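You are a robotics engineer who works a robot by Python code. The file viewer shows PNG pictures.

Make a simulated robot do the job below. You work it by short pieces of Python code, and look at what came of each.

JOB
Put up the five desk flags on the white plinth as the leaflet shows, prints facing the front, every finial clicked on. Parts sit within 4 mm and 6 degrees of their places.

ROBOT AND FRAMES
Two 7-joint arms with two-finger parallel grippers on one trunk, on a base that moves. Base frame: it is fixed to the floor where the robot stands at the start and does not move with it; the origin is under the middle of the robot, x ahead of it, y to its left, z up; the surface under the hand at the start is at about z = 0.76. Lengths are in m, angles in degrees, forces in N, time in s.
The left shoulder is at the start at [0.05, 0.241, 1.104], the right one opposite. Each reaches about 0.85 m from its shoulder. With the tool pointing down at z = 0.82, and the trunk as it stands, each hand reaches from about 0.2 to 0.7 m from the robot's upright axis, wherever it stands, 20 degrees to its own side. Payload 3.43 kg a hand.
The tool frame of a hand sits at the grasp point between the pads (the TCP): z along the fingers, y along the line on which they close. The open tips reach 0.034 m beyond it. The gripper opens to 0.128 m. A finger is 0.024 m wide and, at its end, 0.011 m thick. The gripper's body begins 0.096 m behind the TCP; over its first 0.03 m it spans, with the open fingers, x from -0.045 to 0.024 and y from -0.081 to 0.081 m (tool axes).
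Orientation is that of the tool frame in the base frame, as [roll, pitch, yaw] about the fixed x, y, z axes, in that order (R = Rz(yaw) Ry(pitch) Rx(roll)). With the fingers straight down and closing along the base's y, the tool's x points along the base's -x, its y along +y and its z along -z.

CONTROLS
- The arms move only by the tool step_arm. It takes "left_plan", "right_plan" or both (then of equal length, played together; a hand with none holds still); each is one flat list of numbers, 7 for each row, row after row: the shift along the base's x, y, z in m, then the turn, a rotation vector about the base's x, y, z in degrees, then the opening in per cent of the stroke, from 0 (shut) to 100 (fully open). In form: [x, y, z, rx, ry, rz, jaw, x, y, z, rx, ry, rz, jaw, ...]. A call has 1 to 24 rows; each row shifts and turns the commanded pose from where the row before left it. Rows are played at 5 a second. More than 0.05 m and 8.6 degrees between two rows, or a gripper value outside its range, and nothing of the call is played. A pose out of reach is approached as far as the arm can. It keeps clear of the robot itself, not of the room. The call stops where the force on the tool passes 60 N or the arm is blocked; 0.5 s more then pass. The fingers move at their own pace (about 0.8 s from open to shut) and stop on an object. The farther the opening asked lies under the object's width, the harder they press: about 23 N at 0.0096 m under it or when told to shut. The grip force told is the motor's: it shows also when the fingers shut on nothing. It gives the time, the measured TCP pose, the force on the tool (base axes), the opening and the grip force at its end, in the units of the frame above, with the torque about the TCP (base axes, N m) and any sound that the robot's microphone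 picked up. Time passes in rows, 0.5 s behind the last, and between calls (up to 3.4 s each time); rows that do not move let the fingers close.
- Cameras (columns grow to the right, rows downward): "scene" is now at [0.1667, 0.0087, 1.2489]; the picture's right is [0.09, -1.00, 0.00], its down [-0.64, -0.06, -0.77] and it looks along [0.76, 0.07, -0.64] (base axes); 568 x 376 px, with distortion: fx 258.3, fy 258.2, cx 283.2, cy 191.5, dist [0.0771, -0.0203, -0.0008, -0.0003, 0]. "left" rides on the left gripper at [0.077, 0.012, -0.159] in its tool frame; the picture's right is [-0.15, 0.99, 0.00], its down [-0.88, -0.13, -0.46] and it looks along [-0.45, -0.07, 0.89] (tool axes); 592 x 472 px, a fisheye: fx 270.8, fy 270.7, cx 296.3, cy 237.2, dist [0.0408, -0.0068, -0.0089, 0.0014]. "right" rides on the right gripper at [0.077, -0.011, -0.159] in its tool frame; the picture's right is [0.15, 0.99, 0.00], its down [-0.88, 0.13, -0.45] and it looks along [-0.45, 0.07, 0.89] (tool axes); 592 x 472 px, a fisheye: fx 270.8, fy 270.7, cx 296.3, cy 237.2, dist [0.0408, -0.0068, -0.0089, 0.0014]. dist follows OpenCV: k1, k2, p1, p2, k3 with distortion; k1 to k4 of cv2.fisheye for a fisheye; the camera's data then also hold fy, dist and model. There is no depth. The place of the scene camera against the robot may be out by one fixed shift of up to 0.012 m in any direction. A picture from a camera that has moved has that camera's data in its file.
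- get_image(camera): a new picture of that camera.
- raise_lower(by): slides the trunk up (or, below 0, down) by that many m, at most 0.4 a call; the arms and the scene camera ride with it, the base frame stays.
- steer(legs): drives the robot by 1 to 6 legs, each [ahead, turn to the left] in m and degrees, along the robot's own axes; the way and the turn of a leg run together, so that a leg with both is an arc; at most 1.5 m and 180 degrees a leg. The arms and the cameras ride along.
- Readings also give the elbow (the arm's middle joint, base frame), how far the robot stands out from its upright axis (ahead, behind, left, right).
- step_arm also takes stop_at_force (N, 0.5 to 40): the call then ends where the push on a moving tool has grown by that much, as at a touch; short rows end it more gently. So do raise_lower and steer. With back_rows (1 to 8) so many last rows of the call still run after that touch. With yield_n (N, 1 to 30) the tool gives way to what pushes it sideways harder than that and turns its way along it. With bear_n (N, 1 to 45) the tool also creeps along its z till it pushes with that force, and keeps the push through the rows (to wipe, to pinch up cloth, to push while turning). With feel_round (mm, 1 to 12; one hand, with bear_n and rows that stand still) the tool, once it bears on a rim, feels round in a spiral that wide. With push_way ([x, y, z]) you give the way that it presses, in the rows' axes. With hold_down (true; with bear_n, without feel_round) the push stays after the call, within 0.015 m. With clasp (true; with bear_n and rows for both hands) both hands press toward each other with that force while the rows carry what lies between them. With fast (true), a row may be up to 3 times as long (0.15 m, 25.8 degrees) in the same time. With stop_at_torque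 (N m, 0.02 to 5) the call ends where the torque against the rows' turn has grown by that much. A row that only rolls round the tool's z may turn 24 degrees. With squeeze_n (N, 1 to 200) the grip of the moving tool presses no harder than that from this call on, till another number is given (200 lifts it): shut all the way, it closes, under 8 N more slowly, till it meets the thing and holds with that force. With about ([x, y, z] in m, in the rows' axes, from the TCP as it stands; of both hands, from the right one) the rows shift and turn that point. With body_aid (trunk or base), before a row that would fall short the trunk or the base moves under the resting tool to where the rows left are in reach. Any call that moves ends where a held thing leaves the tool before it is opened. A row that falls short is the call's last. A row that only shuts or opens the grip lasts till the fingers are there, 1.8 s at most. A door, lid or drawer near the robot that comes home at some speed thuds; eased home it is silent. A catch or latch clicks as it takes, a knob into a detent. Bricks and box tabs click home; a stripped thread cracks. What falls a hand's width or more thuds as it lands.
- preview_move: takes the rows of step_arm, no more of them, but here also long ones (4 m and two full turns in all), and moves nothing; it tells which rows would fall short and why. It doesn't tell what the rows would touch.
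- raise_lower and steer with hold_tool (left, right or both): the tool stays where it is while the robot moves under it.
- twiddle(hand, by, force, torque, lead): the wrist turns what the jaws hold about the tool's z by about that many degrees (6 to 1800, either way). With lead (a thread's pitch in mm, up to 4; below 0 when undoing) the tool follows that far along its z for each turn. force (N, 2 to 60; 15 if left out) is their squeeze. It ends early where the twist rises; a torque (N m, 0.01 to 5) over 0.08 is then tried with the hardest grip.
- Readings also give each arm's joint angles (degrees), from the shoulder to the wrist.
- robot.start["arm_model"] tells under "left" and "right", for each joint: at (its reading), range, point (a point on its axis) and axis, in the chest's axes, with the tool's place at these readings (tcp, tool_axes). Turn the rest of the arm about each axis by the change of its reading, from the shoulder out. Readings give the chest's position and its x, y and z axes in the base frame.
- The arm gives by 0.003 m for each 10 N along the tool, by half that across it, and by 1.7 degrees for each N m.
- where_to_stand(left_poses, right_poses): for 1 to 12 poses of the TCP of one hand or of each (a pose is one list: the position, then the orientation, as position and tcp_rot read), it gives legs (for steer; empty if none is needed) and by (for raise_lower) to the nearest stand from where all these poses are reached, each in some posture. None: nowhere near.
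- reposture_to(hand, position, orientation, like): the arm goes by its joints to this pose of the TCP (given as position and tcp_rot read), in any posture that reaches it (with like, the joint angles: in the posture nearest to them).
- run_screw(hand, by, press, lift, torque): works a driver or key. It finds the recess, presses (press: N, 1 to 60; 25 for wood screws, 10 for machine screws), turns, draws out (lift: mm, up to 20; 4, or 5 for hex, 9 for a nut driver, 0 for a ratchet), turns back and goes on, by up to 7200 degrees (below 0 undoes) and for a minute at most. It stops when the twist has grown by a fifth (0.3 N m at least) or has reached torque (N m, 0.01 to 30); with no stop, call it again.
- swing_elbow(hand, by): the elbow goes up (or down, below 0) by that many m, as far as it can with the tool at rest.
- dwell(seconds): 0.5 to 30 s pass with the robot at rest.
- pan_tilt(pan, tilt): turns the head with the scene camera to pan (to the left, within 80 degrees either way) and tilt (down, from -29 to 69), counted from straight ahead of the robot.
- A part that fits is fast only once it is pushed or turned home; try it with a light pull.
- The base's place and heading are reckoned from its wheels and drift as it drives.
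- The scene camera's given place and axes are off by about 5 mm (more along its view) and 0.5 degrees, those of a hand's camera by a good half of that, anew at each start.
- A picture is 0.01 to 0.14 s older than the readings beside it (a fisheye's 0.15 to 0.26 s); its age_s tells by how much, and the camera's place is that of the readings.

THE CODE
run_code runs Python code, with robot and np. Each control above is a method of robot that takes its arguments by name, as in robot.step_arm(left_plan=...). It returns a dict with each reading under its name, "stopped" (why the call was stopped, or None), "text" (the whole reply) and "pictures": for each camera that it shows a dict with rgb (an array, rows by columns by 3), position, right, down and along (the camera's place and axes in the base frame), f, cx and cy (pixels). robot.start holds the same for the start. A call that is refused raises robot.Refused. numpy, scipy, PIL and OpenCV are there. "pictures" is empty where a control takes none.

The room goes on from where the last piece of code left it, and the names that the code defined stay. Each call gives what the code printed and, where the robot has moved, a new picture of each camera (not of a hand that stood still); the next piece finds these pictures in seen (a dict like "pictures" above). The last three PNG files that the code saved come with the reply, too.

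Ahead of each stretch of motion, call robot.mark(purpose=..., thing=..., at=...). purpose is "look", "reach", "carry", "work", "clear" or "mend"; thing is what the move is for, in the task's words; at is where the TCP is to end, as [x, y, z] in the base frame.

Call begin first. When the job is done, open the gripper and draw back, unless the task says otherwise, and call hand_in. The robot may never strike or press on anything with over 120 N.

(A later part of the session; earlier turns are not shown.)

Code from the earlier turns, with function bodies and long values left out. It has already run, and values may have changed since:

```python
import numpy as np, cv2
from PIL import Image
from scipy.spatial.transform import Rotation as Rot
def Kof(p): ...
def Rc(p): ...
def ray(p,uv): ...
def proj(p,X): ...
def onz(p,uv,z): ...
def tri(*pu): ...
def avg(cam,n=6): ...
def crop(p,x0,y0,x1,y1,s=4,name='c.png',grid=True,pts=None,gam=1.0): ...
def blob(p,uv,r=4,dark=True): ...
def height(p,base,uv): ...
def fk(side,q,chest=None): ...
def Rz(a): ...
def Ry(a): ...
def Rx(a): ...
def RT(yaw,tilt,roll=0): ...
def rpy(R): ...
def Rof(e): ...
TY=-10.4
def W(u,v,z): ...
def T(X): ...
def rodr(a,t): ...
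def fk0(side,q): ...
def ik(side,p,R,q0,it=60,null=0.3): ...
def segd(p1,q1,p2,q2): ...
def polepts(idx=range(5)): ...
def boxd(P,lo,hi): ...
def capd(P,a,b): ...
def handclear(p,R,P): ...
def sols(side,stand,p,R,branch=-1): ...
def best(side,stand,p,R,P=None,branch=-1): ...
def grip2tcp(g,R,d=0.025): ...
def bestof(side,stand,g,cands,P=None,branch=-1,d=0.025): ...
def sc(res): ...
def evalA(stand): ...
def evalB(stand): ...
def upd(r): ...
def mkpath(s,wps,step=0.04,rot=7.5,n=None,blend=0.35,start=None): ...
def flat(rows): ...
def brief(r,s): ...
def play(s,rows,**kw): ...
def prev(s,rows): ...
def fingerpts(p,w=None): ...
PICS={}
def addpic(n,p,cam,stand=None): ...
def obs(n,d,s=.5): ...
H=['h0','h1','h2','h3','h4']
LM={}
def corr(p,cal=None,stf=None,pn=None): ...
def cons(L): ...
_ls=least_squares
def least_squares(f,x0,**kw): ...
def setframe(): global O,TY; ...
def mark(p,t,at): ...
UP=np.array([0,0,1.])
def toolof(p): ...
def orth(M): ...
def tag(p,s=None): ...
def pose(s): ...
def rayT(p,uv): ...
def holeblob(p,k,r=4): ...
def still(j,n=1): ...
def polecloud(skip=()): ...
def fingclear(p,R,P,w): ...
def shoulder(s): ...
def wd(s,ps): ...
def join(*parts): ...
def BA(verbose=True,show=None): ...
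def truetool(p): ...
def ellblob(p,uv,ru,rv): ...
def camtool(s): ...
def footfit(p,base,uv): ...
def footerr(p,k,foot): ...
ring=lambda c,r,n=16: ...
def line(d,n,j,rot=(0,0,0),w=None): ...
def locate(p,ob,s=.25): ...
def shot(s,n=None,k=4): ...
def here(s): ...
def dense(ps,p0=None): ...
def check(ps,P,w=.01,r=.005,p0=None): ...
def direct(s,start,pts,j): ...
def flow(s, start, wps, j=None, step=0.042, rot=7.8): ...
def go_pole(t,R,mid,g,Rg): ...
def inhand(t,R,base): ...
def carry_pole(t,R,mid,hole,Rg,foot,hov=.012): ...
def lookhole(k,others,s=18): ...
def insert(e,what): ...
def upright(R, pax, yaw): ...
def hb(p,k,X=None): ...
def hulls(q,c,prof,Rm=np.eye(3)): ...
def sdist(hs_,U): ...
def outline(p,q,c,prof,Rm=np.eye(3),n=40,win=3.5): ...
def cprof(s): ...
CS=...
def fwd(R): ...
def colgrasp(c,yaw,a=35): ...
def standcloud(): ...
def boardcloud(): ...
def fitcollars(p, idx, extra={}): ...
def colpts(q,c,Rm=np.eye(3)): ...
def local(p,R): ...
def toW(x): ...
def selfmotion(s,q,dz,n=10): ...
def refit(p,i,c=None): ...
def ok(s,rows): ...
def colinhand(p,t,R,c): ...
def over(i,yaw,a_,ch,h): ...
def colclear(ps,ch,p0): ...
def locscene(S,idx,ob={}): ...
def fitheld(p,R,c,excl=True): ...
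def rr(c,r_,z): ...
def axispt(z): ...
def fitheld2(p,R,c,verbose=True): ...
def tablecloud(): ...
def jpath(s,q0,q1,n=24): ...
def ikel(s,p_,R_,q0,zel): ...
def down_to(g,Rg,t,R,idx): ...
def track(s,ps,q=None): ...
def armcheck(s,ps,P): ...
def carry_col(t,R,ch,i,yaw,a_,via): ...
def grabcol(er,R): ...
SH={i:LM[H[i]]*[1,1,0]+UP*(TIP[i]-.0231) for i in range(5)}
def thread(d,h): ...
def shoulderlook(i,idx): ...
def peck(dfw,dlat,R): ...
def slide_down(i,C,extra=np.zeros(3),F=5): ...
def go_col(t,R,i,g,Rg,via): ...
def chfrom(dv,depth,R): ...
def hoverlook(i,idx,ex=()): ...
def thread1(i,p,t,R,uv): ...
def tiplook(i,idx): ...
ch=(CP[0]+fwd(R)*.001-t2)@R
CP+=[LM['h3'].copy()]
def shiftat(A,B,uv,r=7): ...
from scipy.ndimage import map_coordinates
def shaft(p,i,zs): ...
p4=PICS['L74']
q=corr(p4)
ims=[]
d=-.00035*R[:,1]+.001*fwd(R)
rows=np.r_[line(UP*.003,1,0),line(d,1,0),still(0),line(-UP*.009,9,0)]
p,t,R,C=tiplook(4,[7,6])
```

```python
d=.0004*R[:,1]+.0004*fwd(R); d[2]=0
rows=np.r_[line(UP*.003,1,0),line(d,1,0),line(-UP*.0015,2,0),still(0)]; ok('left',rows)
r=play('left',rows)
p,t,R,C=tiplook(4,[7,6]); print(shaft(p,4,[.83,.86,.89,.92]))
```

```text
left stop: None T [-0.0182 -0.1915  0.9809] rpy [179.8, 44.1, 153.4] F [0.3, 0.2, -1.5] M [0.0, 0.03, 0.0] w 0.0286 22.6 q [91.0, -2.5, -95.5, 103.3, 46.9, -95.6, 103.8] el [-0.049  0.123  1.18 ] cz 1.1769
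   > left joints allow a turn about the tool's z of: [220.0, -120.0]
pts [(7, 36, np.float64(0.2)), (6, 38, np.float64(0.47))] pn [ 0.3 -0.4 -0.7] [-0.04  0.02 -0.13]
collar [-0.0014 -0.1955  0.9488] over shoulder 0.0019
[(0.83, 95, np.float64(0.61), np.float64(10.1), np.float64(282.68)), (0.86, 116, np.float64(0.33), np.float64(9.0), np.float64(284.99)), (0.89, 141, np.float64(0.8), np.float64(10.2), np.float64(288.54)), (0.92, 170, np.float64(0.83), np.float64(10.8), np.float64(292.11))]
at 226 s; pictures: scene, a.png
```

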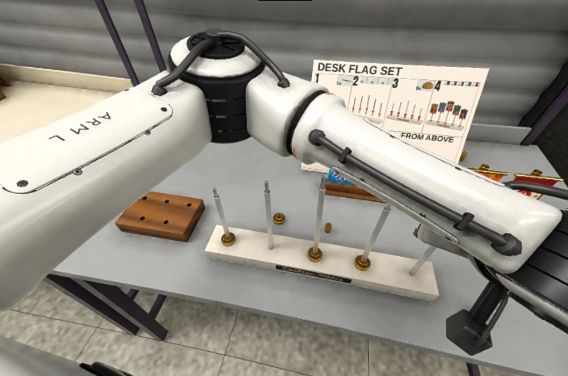

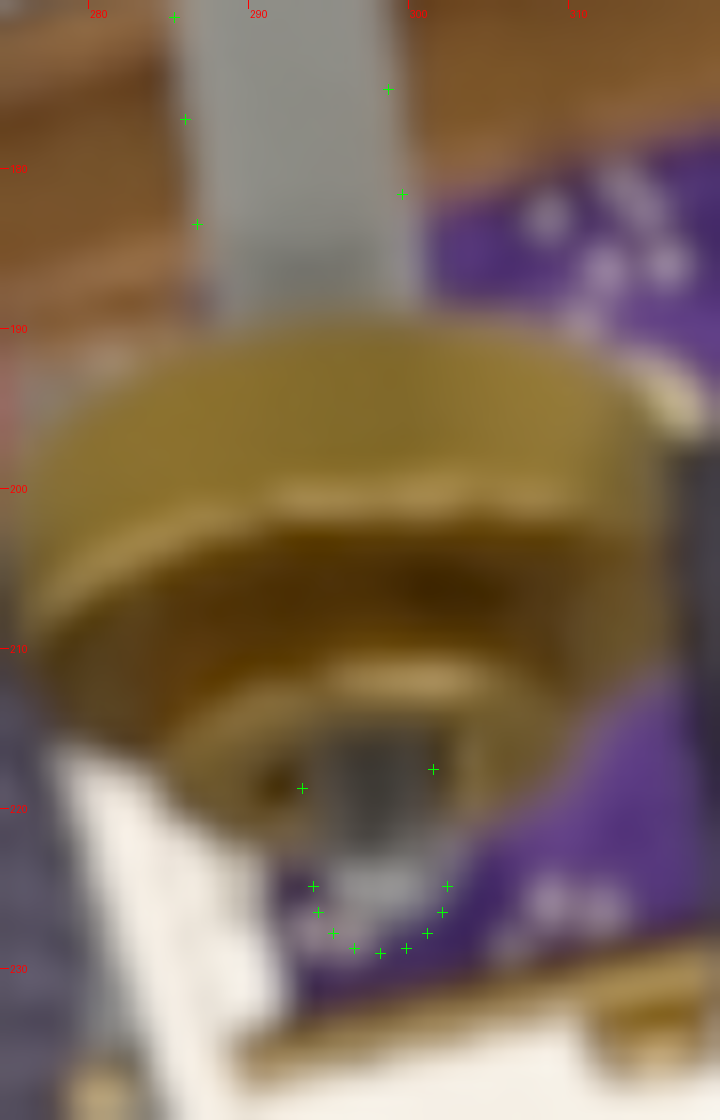

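```python
d=.0003*R[:,1]+.0009*fwd(R); d[2]=0
rows=np.r_[line(d,1,0),still(0),line(-UP*.008,8,0)]; ok('left',rows)
r=play('left',rows,stop_at_force=3)
p,t,R,C=tiplook(4,[7,6]); print(shaft(p,4,[.83,.86,.89,.92]))
```

```text
left stop: stopped in row 7 (left hand): the force on the tool changed by as much as was asked; the commanded pose now lies on the row's line, as far along as the tool got T [-0.0172 -0.1902  0.9789] rpy [179.8, 44.1, 153.4] F [-0.1, 1.0, 0.2] M [-0.02, -0.03, 0.03] w 0.0286 22.9 q [90.7, -2.3, -95.7, 103.3, 46.6, -95.4, 103.7] el [-0.048  0.123  1.177] cz 1.1769
   > left joints allow a turn about the tool's z of: [220.0, -120.0]
   > stopped in row 7 (left hand): the force on the tool changed by as much as was asked; the commanded pose now lies on the row's line, as far along as the tool got
pts [(7, 36, np.float64(0.21)), (6, 38, np.float64(0.55))] pn [ 0.   0.1 -1.1] [-0.07 -0.05 -0.14]
collar [ 0.     -0.1948  0.9468] over shoulder -0.0001
[(0.83, 95, np.float64(0.74), np.float64(10.3), np.float64(281.83)), (0.86, 117, np.float64(0.69), np.float64(9.9), np.float64(284.32)), (0.89, 142, np.float64(0.84), np.float64(10.1), np.float64(287.45)), (0.92, 172, np.float64(0.99), np.float64(10.8), np.float64(291.09))]
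at 228 s; pictures: scene, a.png
```

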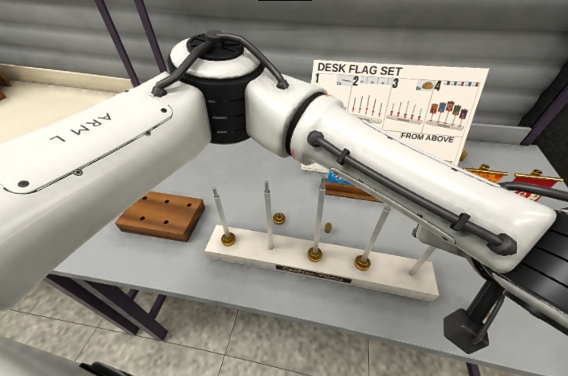

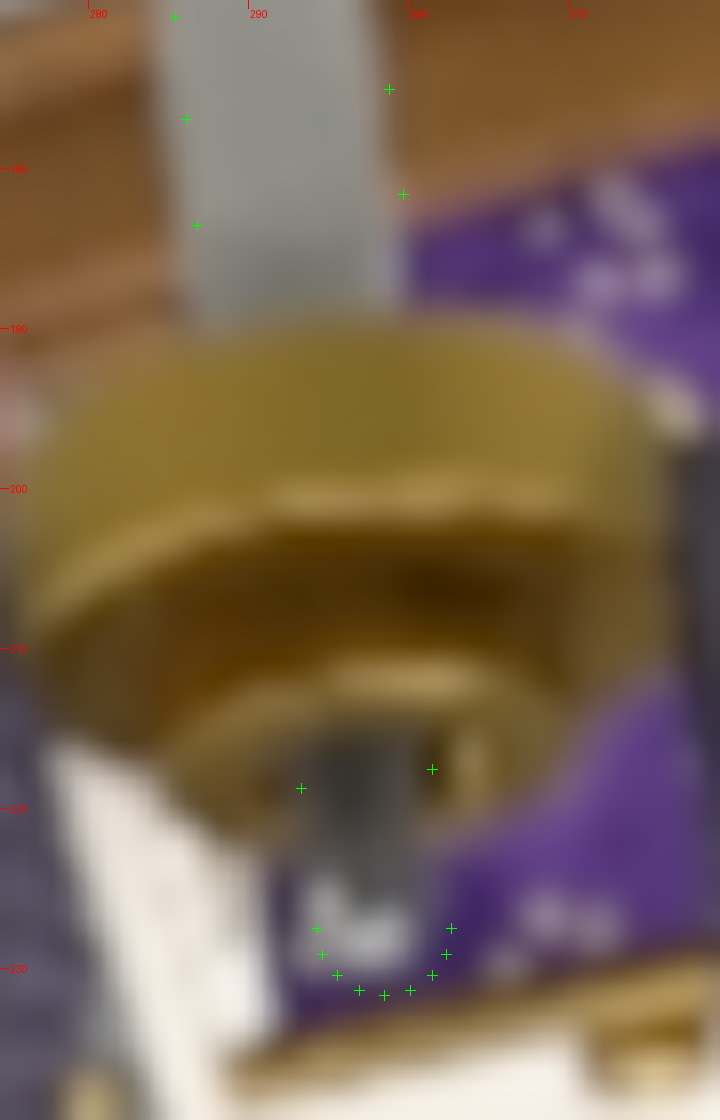

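```python
d=-.00042*R[:,1]-.0006*fwd(R); d[2]=0
rows=np.r_[line(UP*.003,1,0),line(d,1,0),line(-UP*.002,2,0),still(0)]; ok('left',rows)
r=play('left',rows)
p,t,R,C=tiplook(4,[7,6]); print(shaft(p,4,[.83,.86,.89,.92]))
```

```text
left stop: None T [-0.0167 -0.1902  0.9782] rpy [179.8, 44.1, 153.4] F [-0.7, -0.5, 0.1] M [0.03, -0.02, 0.0] w 0.0286 23.4 q [90.7, -2.3, -95.6, 103.3, 46.6, -95.5, 103.6] el [-0.048  0.124  1.18 ] cz 1.1769
   > left joints allow a turn about the tool's z of: [220.0, -120.0]
pts [(7, 36, np.float64(0.17)), (6, 38, np.float64(0.33))] pn [ 0.1  0.4 -0.8] [-0.02 -0.02 -0.18]
collar [ 0.001  -0.1947  0.9466] over shoulder -0.0003
[(0.83, 95, np.float64(1.14), np.float64(10.2), np.float64(281.53)), (0.86, 117, np.float64(1.18), np.float64(10.1), np.float64(284.15)), (0.89, 142, np.float64(1.25), np.float64(10.2), np.float64(287.27)), (0.92, 171, np.float64(1.25), np.float64(10.5), np.float64(290.78))]
at 229 s; pictures: scene, a.png
```

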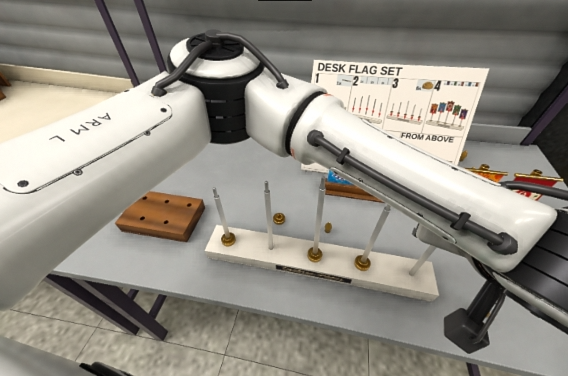

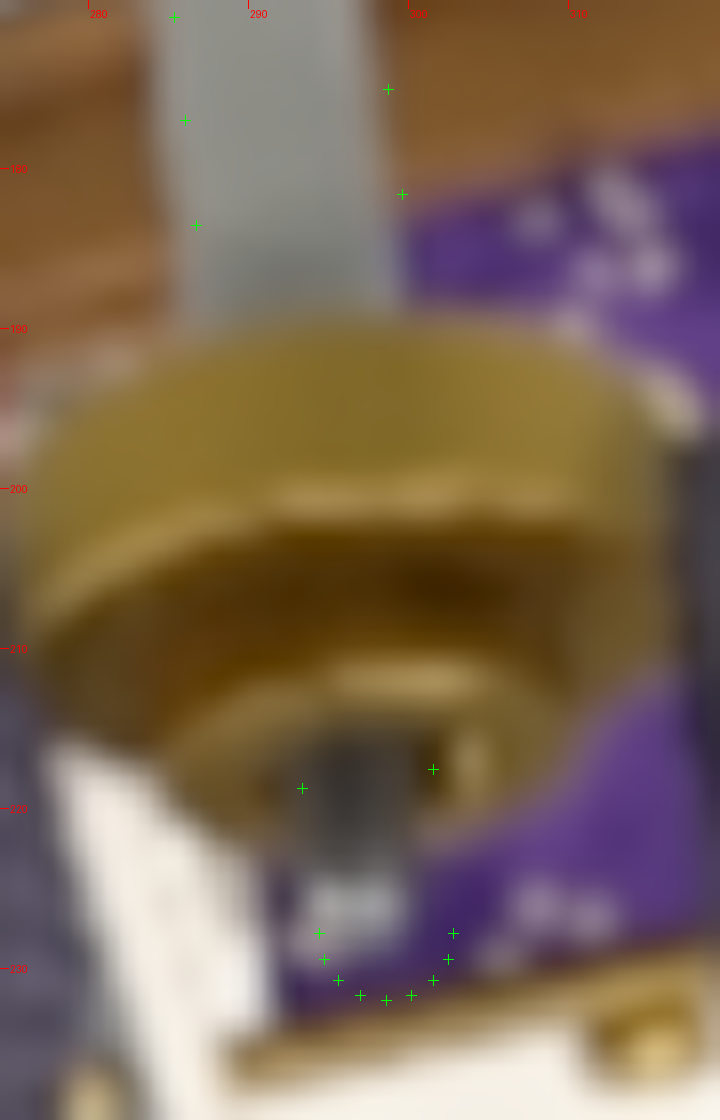

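```python
def depthpt(q,uv):
    # rough 3-D point behind a pixel: plinth top, flags, leaflet, table, else far
    d=ray(q,uv); d=d[1] if isinstance(d,tuple) else d; o=q['position']; ot=T(o); dt=T(o+d)-ot; c=[]
    def add(s,cond):
        if s>0:
            X=ot+s*dt
            if cond(X): c.append(s)
    add((.7965-ot[2])/dt[2],lambda X:abs(X[0])<.038 and abs(X[1])<.245)
    add((-.035-ot[0])/dt[0],lambda X:.76<X[2]<.797 and abs(X[1])<.245)
    add((.235-ot[0])/dt[0],lambda X:.76<X[2]<.875 and -.52<X[1]<.01)
    add((.33-ot[0])/dt[0],lambda X:.76<X[2]<1.06 and -.33<X[1]<.09)
    add((.768-ot[2])/dt[2],lambda X:-.13<X[0]<.53 and abs(X[1])<.6)
    s=min(c) if c else 1.5
    return o+s*d,s
def gray(p): 
    a=np.asarray(p['rgb'],np.float32).mean(2); return a
def relpose(p0,p1,mask,q0=None,verbose=False):
    q0=corr(p0) if q0 is None else q0
    g0=gray(p0); g1=gray(p1); g1=g1*g0.mean()/g1.mean()
    u8=lambda g:np.clip(g,0,255).astype(np.uint8)
    f=cv2.goodFeaturesToTrack(u8(g0),400,.01,6,mask=mask,blockSize=5)
    f1,st,er=cv2.calcOpticalFlowPyrLK(u8(g0),u8(g1),f,None,winSize=(11,11),maxLevel=2,criteria=(3,50,.001))
    k=st.ravel()==1; U0=f[k,0].astype(float); U1=f1[k,0].astype(float)
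    D=[depthpt(q0,u) for u in U0]; X=np.array([d[0] for d in D]); s=np.array([d[1] for d in D])
    def mk(x):
        q=dict(q0); q['position']=q0['position']+x[:3]; Q=Rot.from_rotvec(x[3:]).as_matrix()
        for kk in('right','down','along'): q[kk]=Q@q0[kk]
        return q
    wt=np.where(s>1.4,.5,1.)[:,None]
    sol=_ls(lambda x:((proj(mk(x),X)-U1)*wt).ravel(),np.zeros(6),x_scale=.001,loss='cauchy',f_scale=.08)
    if verbose: print(len(X),np.median(np.abs(sol.fun)).round(3),(s<.35).sum())
    return sol.x,U0
p0=PICS['L80']; q0=corr(p0); t0,R0=truetool(p0); C0=t0+R0@ch
mask=np.zeros((472,592),np.uint8); cv2.circle(mask,(296,237),292,255,-1); mask[275:]=0
cv2.fillPoly(mask,[np.array([(262,180),(335,180),(400,300),(200,320)])],0)
cv2.line(mask,(281,85),(294,195),0,26); cv2.line(mask,(385,70),(446,245),0,28); cv2.line(mask,(480,50),(592,235),0,30)
def tipxy(p):
    a=gray(p); a=cv2.GaussianBlur(cv2.resize(np.asarray(p['rgb'],np.float32)[218:236,290:306,1],None,fx=10,fy=10,interpolation=cv2.INTER_CUBIC),(0,0),12)
    a[:,:45]=0; y,x=np.unravel_index(a.argmax(),a.shape); return 290+(x+.5)/10-.5,218+(y+.5)/10-.5
for n in['L75','L77','L78','L79','L80','L81','L82','L83','L84']:
    x,U0=relpose(p0,PICS[n],mask,q0,True)
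    dC=x[:3]+np.cross(x[3:],C0-q0['position']); print(n,(dC@Rz(rpy(R0)[2]-180)*1000).round(2),np.degrees(x[3:]).round(2),tipxy(PICS[n]))
crop(p0,0,0,592,330,2,'a.png',pts=U0)
```

```text
241 0.098 37
L75 [ 0.92 -0.09  3.66] [-0.01  0.01  0.02] (np.float64(305.45), np.float64(235.45))
241 0.057 37
L77 [-0.02 -1.77 -0.02] [-0.   -0.    0.01] (np.float64(298.75), np.float64(228.45))
241 0.042 37
L78 [ 0.63 -0.16 -0.06] [-0.01 -0.   -0.  ] (np.float64(305.45), np.float64(235.45))
241 0.08 37
L79 [ 0.61 -0.07  1.99] [-0.    0.06 -0.  ] (np.float64(305.45), np.float64(235.45))
241 0.0 37
L80 [ 0. -0. -0.] [-0. -0. -0.] (np.float64(297.35), np.float64(228.75))
241 0.057 37
L81 [ 0.7  -1.05 -0.06] [-0.01 -0.    0.  ] (np.float64(305.45), np.float64(235.45))
241 0.091 37
L82 [ 0.82 -0.94  2.16] [-0.01  0.02  0.01] (np.float64(305.45), np.float64(235.45))
241 0.07 37
L83 [ 1.98  0.06 -0.15] [-0.03  0.01 -0.  ] (np.float64(305.45), np.float64(235.45))
241 0.093 37
L84 [2.05 0.21 0.99] [-0.03  0.    0.01] (np.float64(305.45), np.float64(235.45))
at 229 s; pictures: a.png
```

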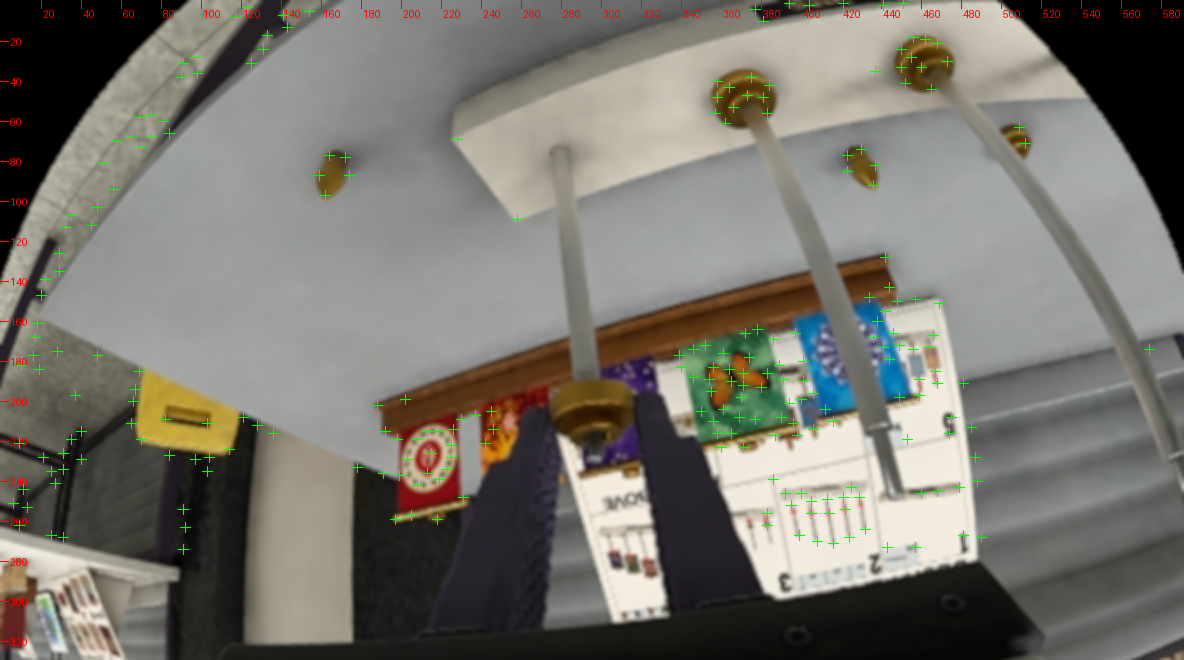

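```python
prA=shot('right',k=12); psA=avg('scene',10)
d=-.0005*R[:,1]+.0028*fwd(R); d[2]=.0005
rows=np.r_[line(d,2,0),still(0)]; r=play('left',rows)
def reg(p):
    x,_=relpose(p0,p,mask,q0); dC=x[:3]+np.cross(x[3:],C0-q0['position']); return dC@Rz(rpy(R0)[2]-180)*1000
p,t,R,C=tiplook(4,[7,6]); print(reg(p))
prB=shot('right',k=12); psB=avg('scene',10)
def polepos(p,q,i,zs,cam_k=270.8):
    a=gray(p); out=[]
    for z in zs:
        P=LM[H[i]]*[1,1,0]+UP*z; c=proj(q,P); ax=proj(q,P+UP*.001)-c; ax/=np.linalg.norm(ax); n=np.array([-ax[1],ax[0]])
        xs=np.arange(-7,7.01,.1); prof=np.mean([map_coordinates(a,[c[1]+xs*n[1]+k*ax[1],c[0]+xs*n[0]+k*ax[0]],order=3) for k in range(-3,4)],0)
        out.append((prof,n,c))
    return out
def pshift(pa,pb,q,i,zs):
    A=polepos(pa,q,i,zs); B=polepos(pb,q,i,zs)
    for z,(a,n,c),(b,_,_) in zip(zs,A,B):
        xs=np.arange(len(a))*.1
        s=_ls(lambda x:(np.interp(xs+x[0],xs,b)*x[1]-a)[20:-20],[0.01,1.]).x
        P=LM[H[i]]*[1,1,0]+UP*z
        print(z,round(s[0],3),'px/mm fwd,lat',((proj(q,P+fwd(R)*.001)-c)@n).round(3),((proj(q,P+R[:,1]*.001)-c)@n).round(3))
pshift(prA,prB,corr(prA),4,[.81,.84,.87,.9,.915])
```

```text
left stop: None T [-0.0136 -0.193   0.9791] rpy [179.8, 44.1, 153.4] F [0.5, 0.8, -0.2] M [0.02, -0.03, -0.01] w 0.0286 23.2 q [90.7, -2.4, -95.5, 102.6, 46.6, -95.1, 103.3] el [-0.049  0.121  1.18 ] cz 1.1769
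   > left joints allow a turn about the tool's z of: [220.0, -120.0]
pts [(7, 36, np.float64(0.19)), (6, 38, np.float64(0.42))] pn [ 0.4 -0.1 -1.2] [ 0.02 -0.01 -0.12]
collar [ 0.0024 -0.1962  0.9469] over shoulder -0.0
[ 4.0248 -0.6009  0.3829]
0.81 0.264 px/mm fwd,lat 0.353 -0.378
0.84 0.09 px/mm fwd,lat 0.372 -0.397
0.87 -0.033 px/mm fwd,lat 0.391 -0.418
0.9 -0.03 px/mm fwd,lat 0.413 -0.441
0.915 -0.051 px/mm fwd,lat 0.425 -0.454
at 230 s; pictures: scene, a.png
```

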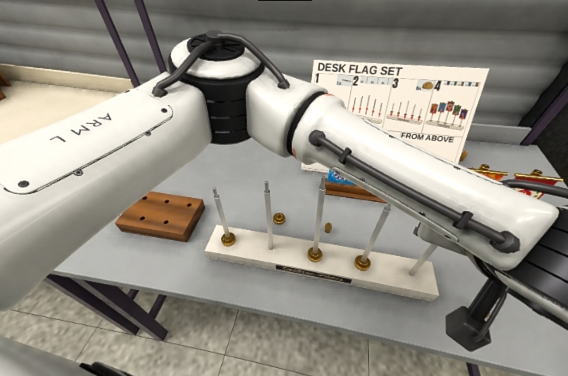

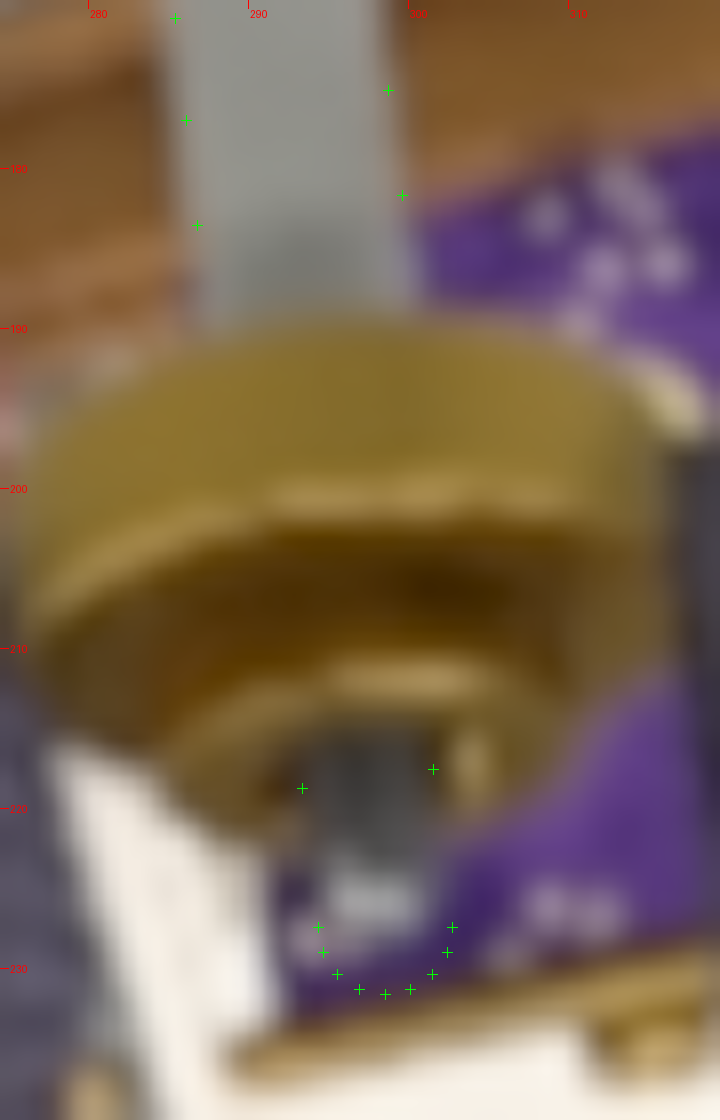

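```python
d=.0002*R[:,1]+.0022*fwd(R); d[2]=.0008
rows=np.r_[line(d,2,0),still(0)]; r=play('left',rows)
p,t,R,C=tiplook(4,[7,6]); print(reg(p))
prB=shot('right',k=12); pshift(prA,prB,corr(prA),4,[.81,.84,.87,.9,.915])
```

```text
left stop: None T [-0.0132 -0.1926  0.9804] rpy [179.8, 44.1, 153.4] F [-0.5, 0.1, -0.6] M [-0.03, 0.01, 0.02] w 0.0286 23.0 q [90.7, -2.2, -95.5, 102.5, 46.6, -95.0, 103.0] el [-0.047  0.126  1.176] cz 1.1769
   > left joints allow a turn about the tool's z of: [230.0, -120.0]
pts [(7, 37, np.float64(0.25)), (6, 38, np.float64(0.48))] pn [-1.3  1.1 -1.2] [ 0.04  0.03 -0.13]
collar [ 0.0037 -0.1967  0.9479] over shoulder 0.001
[ 5.3736 -0.7196  1.151 ]
0.81 0.12 px/mm fwd,lat 0.353 -0.378
0.84 0.091 px/mm fwd,lat 0.372 -0.397
0.87 0.041 px/mm fwd,lat 0.391 -0.419
0.9 0.006 px/mm fwd,lat 0.413 -0.442
0.915 -0.035 px/mm fwd,lat 0.424 -0.454
at 230 s; pictures: scene, a.png
```

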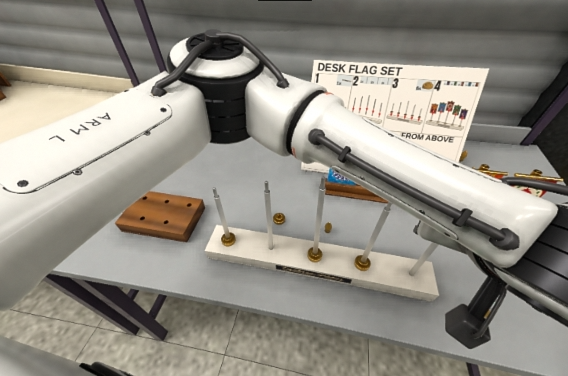

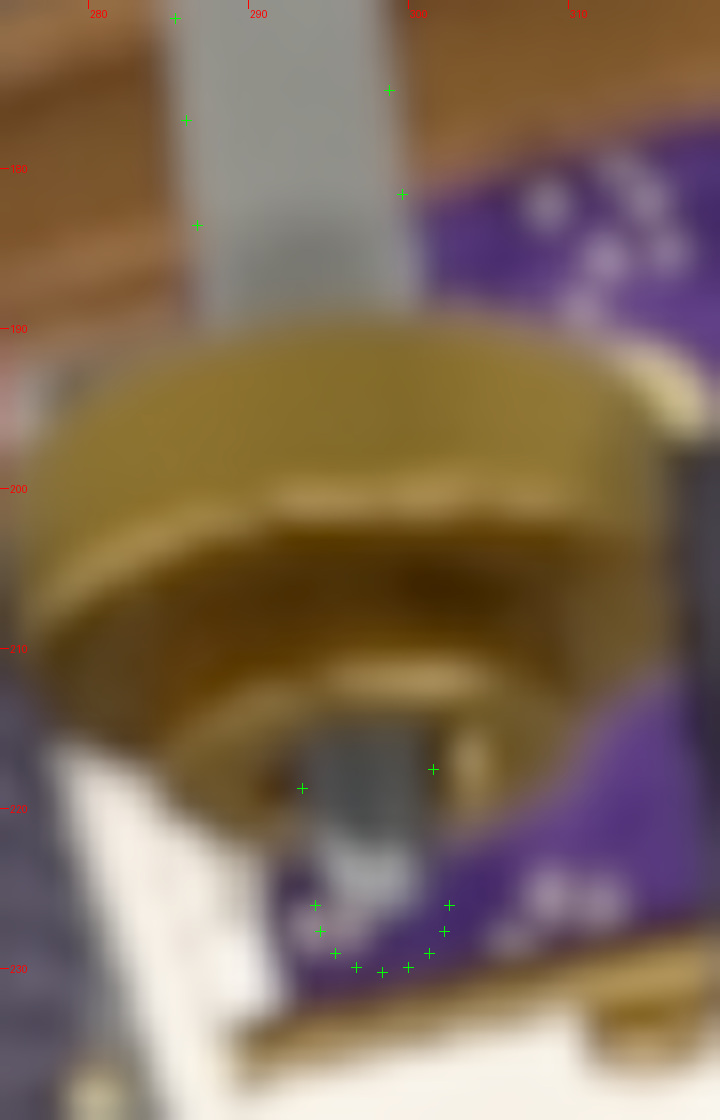

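```python
d=.0001*R[:,1]-.0024*fwd(R); d[2]=.0005
rows=np.r_[line(d,2,0),still(0),line(-UP*.008,8,0)]; r=play('left',rows,stop_at_force=3)
p,t,R,C=tiplook(4,[7,6]); print(reg(p))
```

```text
left stop: stopped in row 8 (left hand): the force on the tool changed by as much as was asked; the commanded pose now lies on the row's line, as far along as the tool got T [-0.0148 -0.1915  0.9784] rpy [179.8, 44.1, 153.4] F [-0.5, 0.3, 0.9] M [0.02, -0.05, 0.01] w 0.0286 22.8 q [90.5, -2.4, -95.5, 102.7, 46.4, -95.2, 103.3] el [-0.05   0.123  1.174] cz 1.1769
   > left joints allow a turn about the tool's z of: [220.0, -120.0]
   > stopped in row 8 (left hand): the force on the tool changed by as much as was asked; the commanded pose now lies on the row's line, as far along as the tool got
pts [(7, 37, np.float64(0.18)), (6, 38, np.float64(0.44))] pn [-0.1  0.7 -2. ] [-0.04  0.   -0.1 ]
collar [ 0.0023 -0.1963  0.9463] over shoulder -0.0006
[ 4.1703 -0.7657 -0.1592]
at 232 s; pictures: scene, a.png
```

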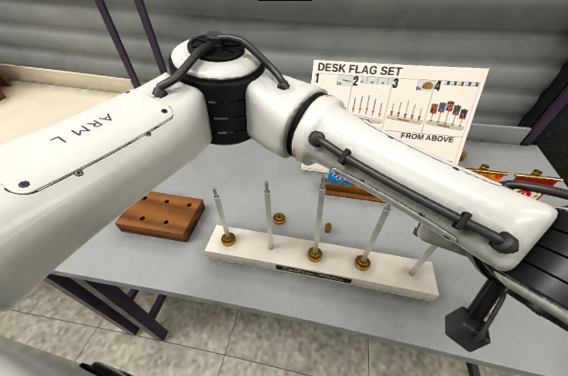

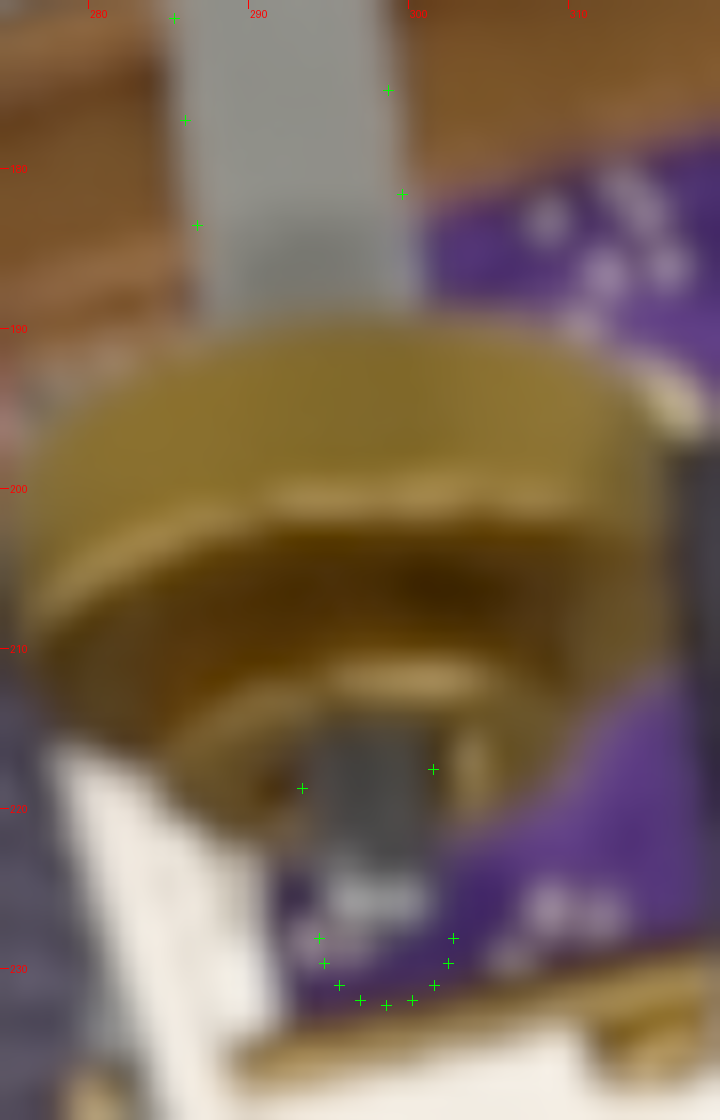

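```python
prB=shot('right',k=12); pshift(prA,prB,corr(prA),4,[.81,.84,.87,.9,.915]); print(shaft(p,4,[.83,.86,.89,.92]))
ims=[]
for n in ['L80','L83','L84']+[k for k in PICS if k[0]=='L'][-3:]:
    crop(PICS[n],283,207,313,237,12,'t.png',gam=.6); ims.append(np.array(Image.open('t.png'))); print(n,reg(PICS[n]))
Image.fromarray(np.vstack([np.hstack(ims[:3]),np.hstack(ims[3:])])).save('a.png')
S=SH[4]+UP*.0225; q=corr(p); print(proj(q,S-fwd(R)*.001)-proj(q,S),proj(q,S-UP*.001)-proj(q,S))
```

```text
0.81 0.074 px/mm fwd,lat 0.354 -0.377
0.84 -0.048 px/mm fwd,lat 0.372 -0.397
0.87 -0.157 px/mm fwd,lat 0.392 -0.418
0.9 -0.373 px/mm fwd,lat 0.413 -0.441
0.915 -0.45 px/mm fwd,lat 0.425 -0.453
[(0.83, 94, np.float64(0.94), np.float64(10.2), np.float64(282.43)), (0.86, 115, np.float64(0.73), np.float64(10.0), np.float64(284.85)), (0.89, 141, np.float64(1.04), np.float64(10.1), np.float64(288.28)), (0.92, 170, np.float64(0.82), np.float64(10.9), np.float64(291.61))]
L80 [ 0.0003 -0.0001 -0.0006]
L83 [ 1.9769  0.0615 -0.1517]
L84 [2.0495 0.2057 0.9893]
L86 [ 4.0248 -0.6009  0.3829]
L88 [ 5.3736 -0.7196  1.151 ]
L90 [ 4.1703 -0.7657 -0.1592]
[-0.1474 -0.487 ] [-0.1537 -1.3144]
at 232 s; pictures: t.png, a.png
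```

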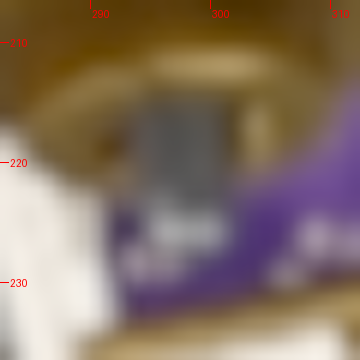

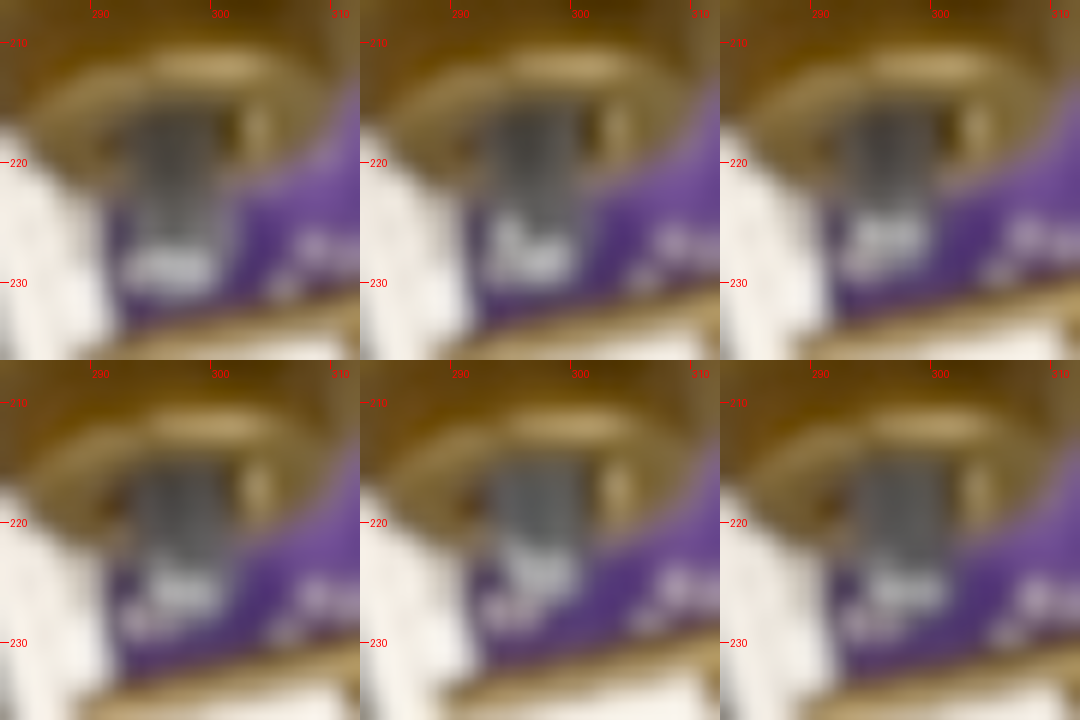

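```python
d=.0002*R[:,1]-.0011*fwd(R); d[2]=0
rows=np.r_[line(UP*.004+d,2,0),still(0),line(-UP*.002,2,0),still(0)]; r=play('left',rows)
p,t,R,C=tiplook(4,[7,6]); print(reg(p))
```

```text
left stop: None T [-0.015  -0.1914  0.9811] rpy [179.8, 44.1, 153.4] F [-0.3, -1.0, -0.4] M [-0.02, -0.01, -0.02] w 0.0286 22.5 q [90.5, -2.2, -95.3, 103.0, 46.5, -95.5, 103.2] el [-0.049  0.124  1.178] cz 1.1769
   > left joints allow a turn about the tool's z of: [230.0, -120.0]
pts [(7, 37, np.float64(0.21)), (6, 38, np.float64(0.38))] pn [-0.3  0.7 -0.1] [-0.01  0.09 -0.08]
collar [ 0.0019 -0.1956  0.9485] over shoulder 0.0016
[ 3.1572 -0.3457  2.6345]
at 234 s; pictures: scene, a.png
```

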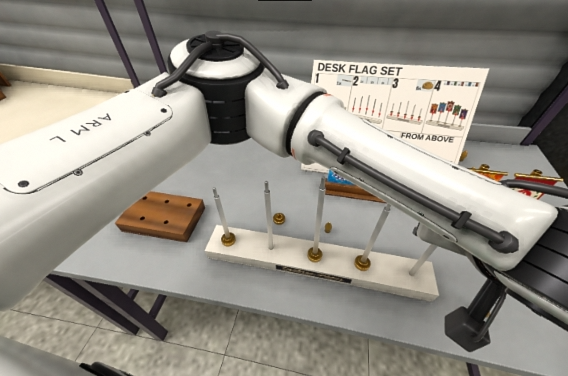

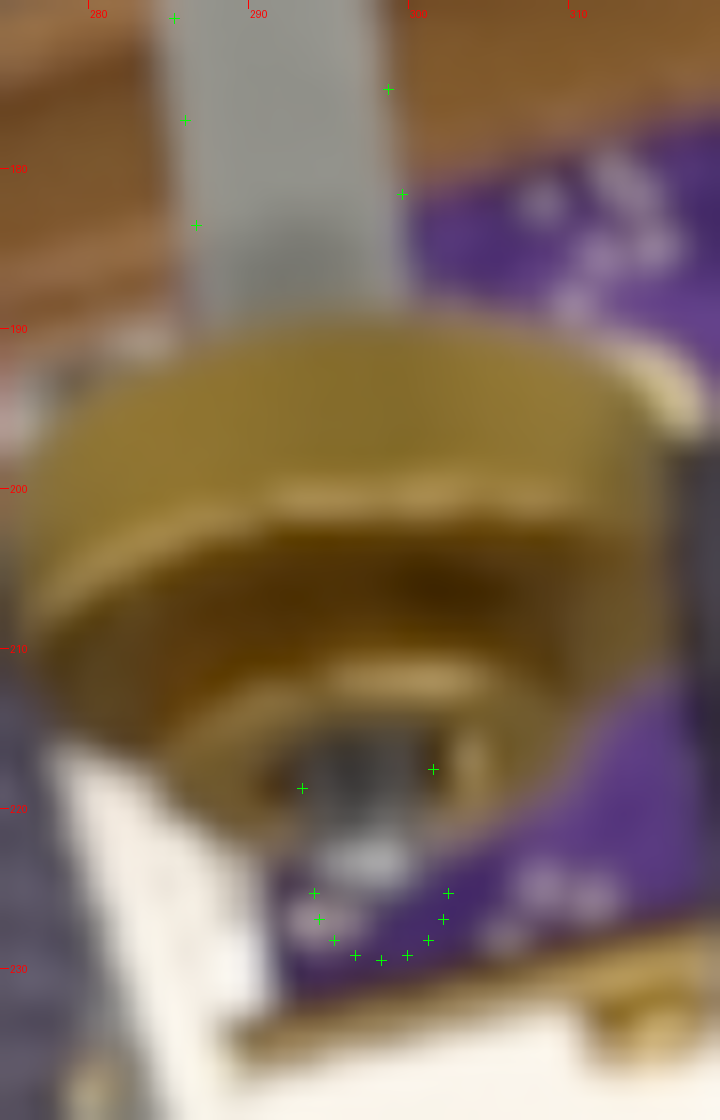

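```python
rows=line(-UP*.008,8,0); rows[0,:3]-=.00015*R[:,1]; r=play('left',rows,stop_at_force=3)
p,t,R,C=tiplook(4,[7,6]); print(reg(p))
```

```text
left stop: None T [-0.0166 -0.1922  0.9731] rpy [179.8, 44.1, 153.4] F [0.8, 0.5, -0.3] M [-0.01, 0.02, -0.03] w 0.0286 23.1 q [89.8, -2.5, -96.0, 103.0, 45.7, -95.3, 103.8] el [-0.05   0.123  1.172] cz 1.1769
   > left joints allow a turn about the tool's z of: [210.0, -120.0]
pts [(7, 37, np.float64(0.28)), (6, 38, np.float64(0.45))] pn [ 1.   1.  -0.8] [ 0.07 -0.03 -0.14]
collar [ 0.0005 -0.196   0.9419] over shoulder -0.005
[ 2.601  -0.4218 -4.3554]
at 236 s; pictures: scene, left, a.png
```

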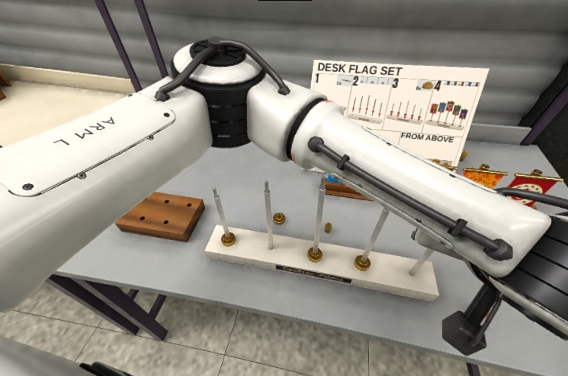

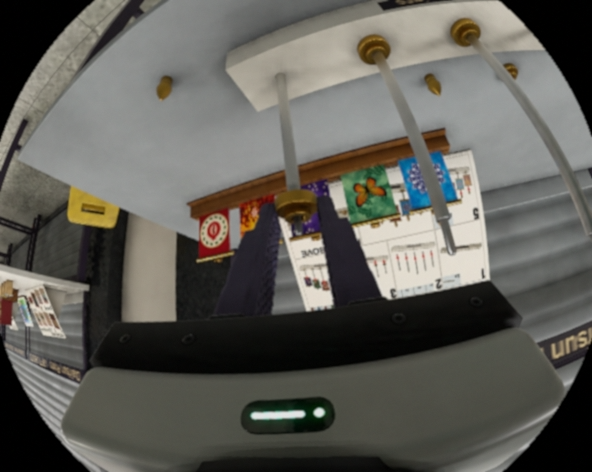

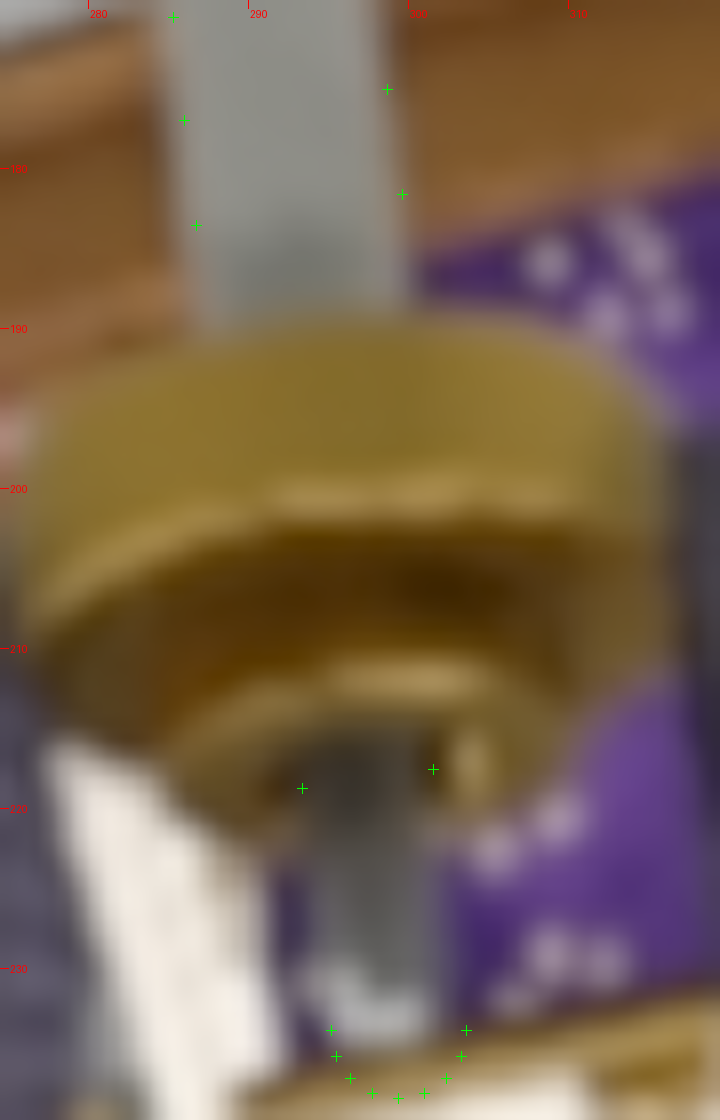

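```python
r=slide_down(4,C,extra=.0004*fwd(R)+.0004*R[:,1],F=4)
p=shot('left'); t,R=truetool(p); print(T(t+R@ch))
crop(p,230,140,370,260,7,'a.png',gam=.8)
```

```text
left stop: stopped in row 8 (left hand): the force on the tool changed by as much as was asked; the commanded pose now lies on the row's line, as far along as the tool got T [-0.0155 -0.1934  0.8292] rpy [179.8, 44.1, 153.4] F [-0.3, -0.5, 0.8] M [0.01, -0.01, -0.03] w 0.0286 22.5 q [75.7, -5.1, -110.4, 93.0, 30.8, -85.1, 110.2] el [-0.066  0.113  1.095] cz 1.1768
   > left joints allow a turn about the tool's z of: [100.0, -110.0]
   > stopped in row 8 (left hand): the force on the tool changed by as much as was asked; the commanded pose now lies on the row's line, as far along as the tool got
[ 0.0008 -0.1975  0.7981]
at 242 s; pictures: scene, left, a.png
```

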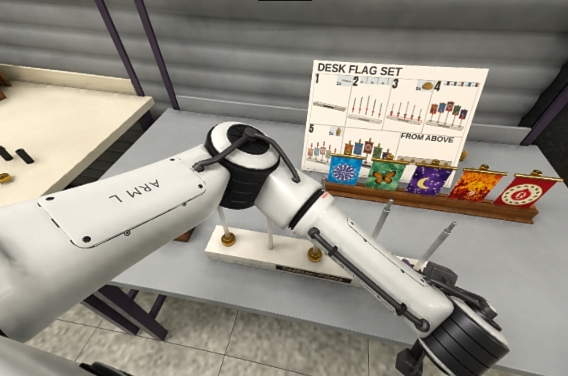

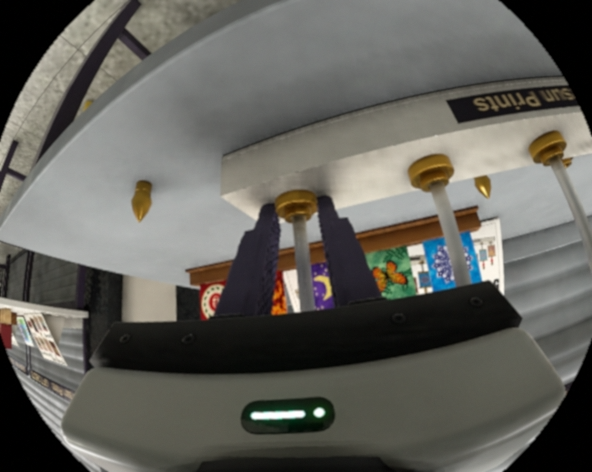

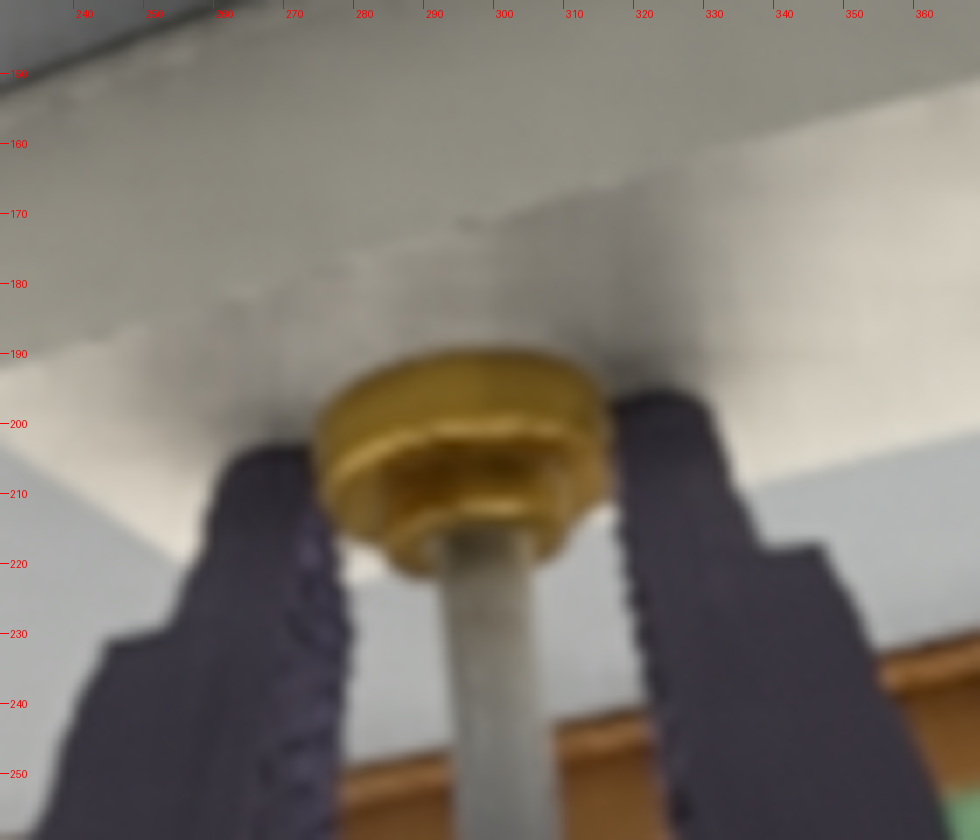

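```python
print([None if c is None else T(c) for c in CP] if isinstance(CP,list) else {k:T(v) for k,v in CP.items()})
```

```text
[array([0.39  , 0.2421, 0.761 ]), array([0.2613, 0.1972, 0.761 ]), array([0.1833, 0.242 , 0.761 ]), array([0.1211, 0.2065, 0.761 ]), array([0.1041, 0.1025, 0.761 ]), array([-0.    ,  0.1965,  0.7965]), array([-0.    ,  0.    ,  0.7965]), array([ 0.    , -0.0982,  0.7966])]
at 242 s; pictures: none, as the robot has not moved
```

```python
ps_=avg('scene',8); pr=shot('right',k=8)
q=corr(pr)
Image.fromarray(np.clip(pr['rgb'],0,255).astype(np.uint8)).resize((1184,944),Image.BICUBIC).save('b.png')
pl=PICS['L74']; print(T(onz(corr(pl),(575.5,186.3),SH[2][2])))
g,Rg=colgrasp(CP[4],-100,35); print(T(g))
t,R=here('left')
via=[(W(0.0,-.05,1.11),RT(TY-25,38)),(W(.07,.10,1.11),RT(TY-70,35)),(W(.107,.125,1.02),Rg),(g+UP*.15,Rg)]
rows,ps=go_col(t,R,4,g,Rg,via)
print(len(rows),wd('left',ps).min(),wd('left',ps).max()); check(ps,polecloud(),.05,p0=(t,R)); armcheck('left',ps,polecloud()); check(ps,boardcloud(),.05,p0=(t,R)); check(ps[4:],standcloud(),.05)
print(prev('left',rows))
```

```text
[-0.0062  0.0074  1.0159]
[0.106  0.1135 0.7972]
26 0.314 0.5
hand clear 0.026 at 0.0, finger clear 0.019 at 4.0, rows 26
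arm clear 0.046 at 0.0 end q [ 56.  51. -68.  78. 105. -67. -73.] elbow [-0.117  0.41   1.067]
hand clear 0.129 at 24.8, finger clear 0.148 at 24.8, rows 26
hand clear 0.079 at 20.8, finger clear 0.026 at 20.8, rows 22
every row is in reach
at 242 s; pictures: scene, b.png
```

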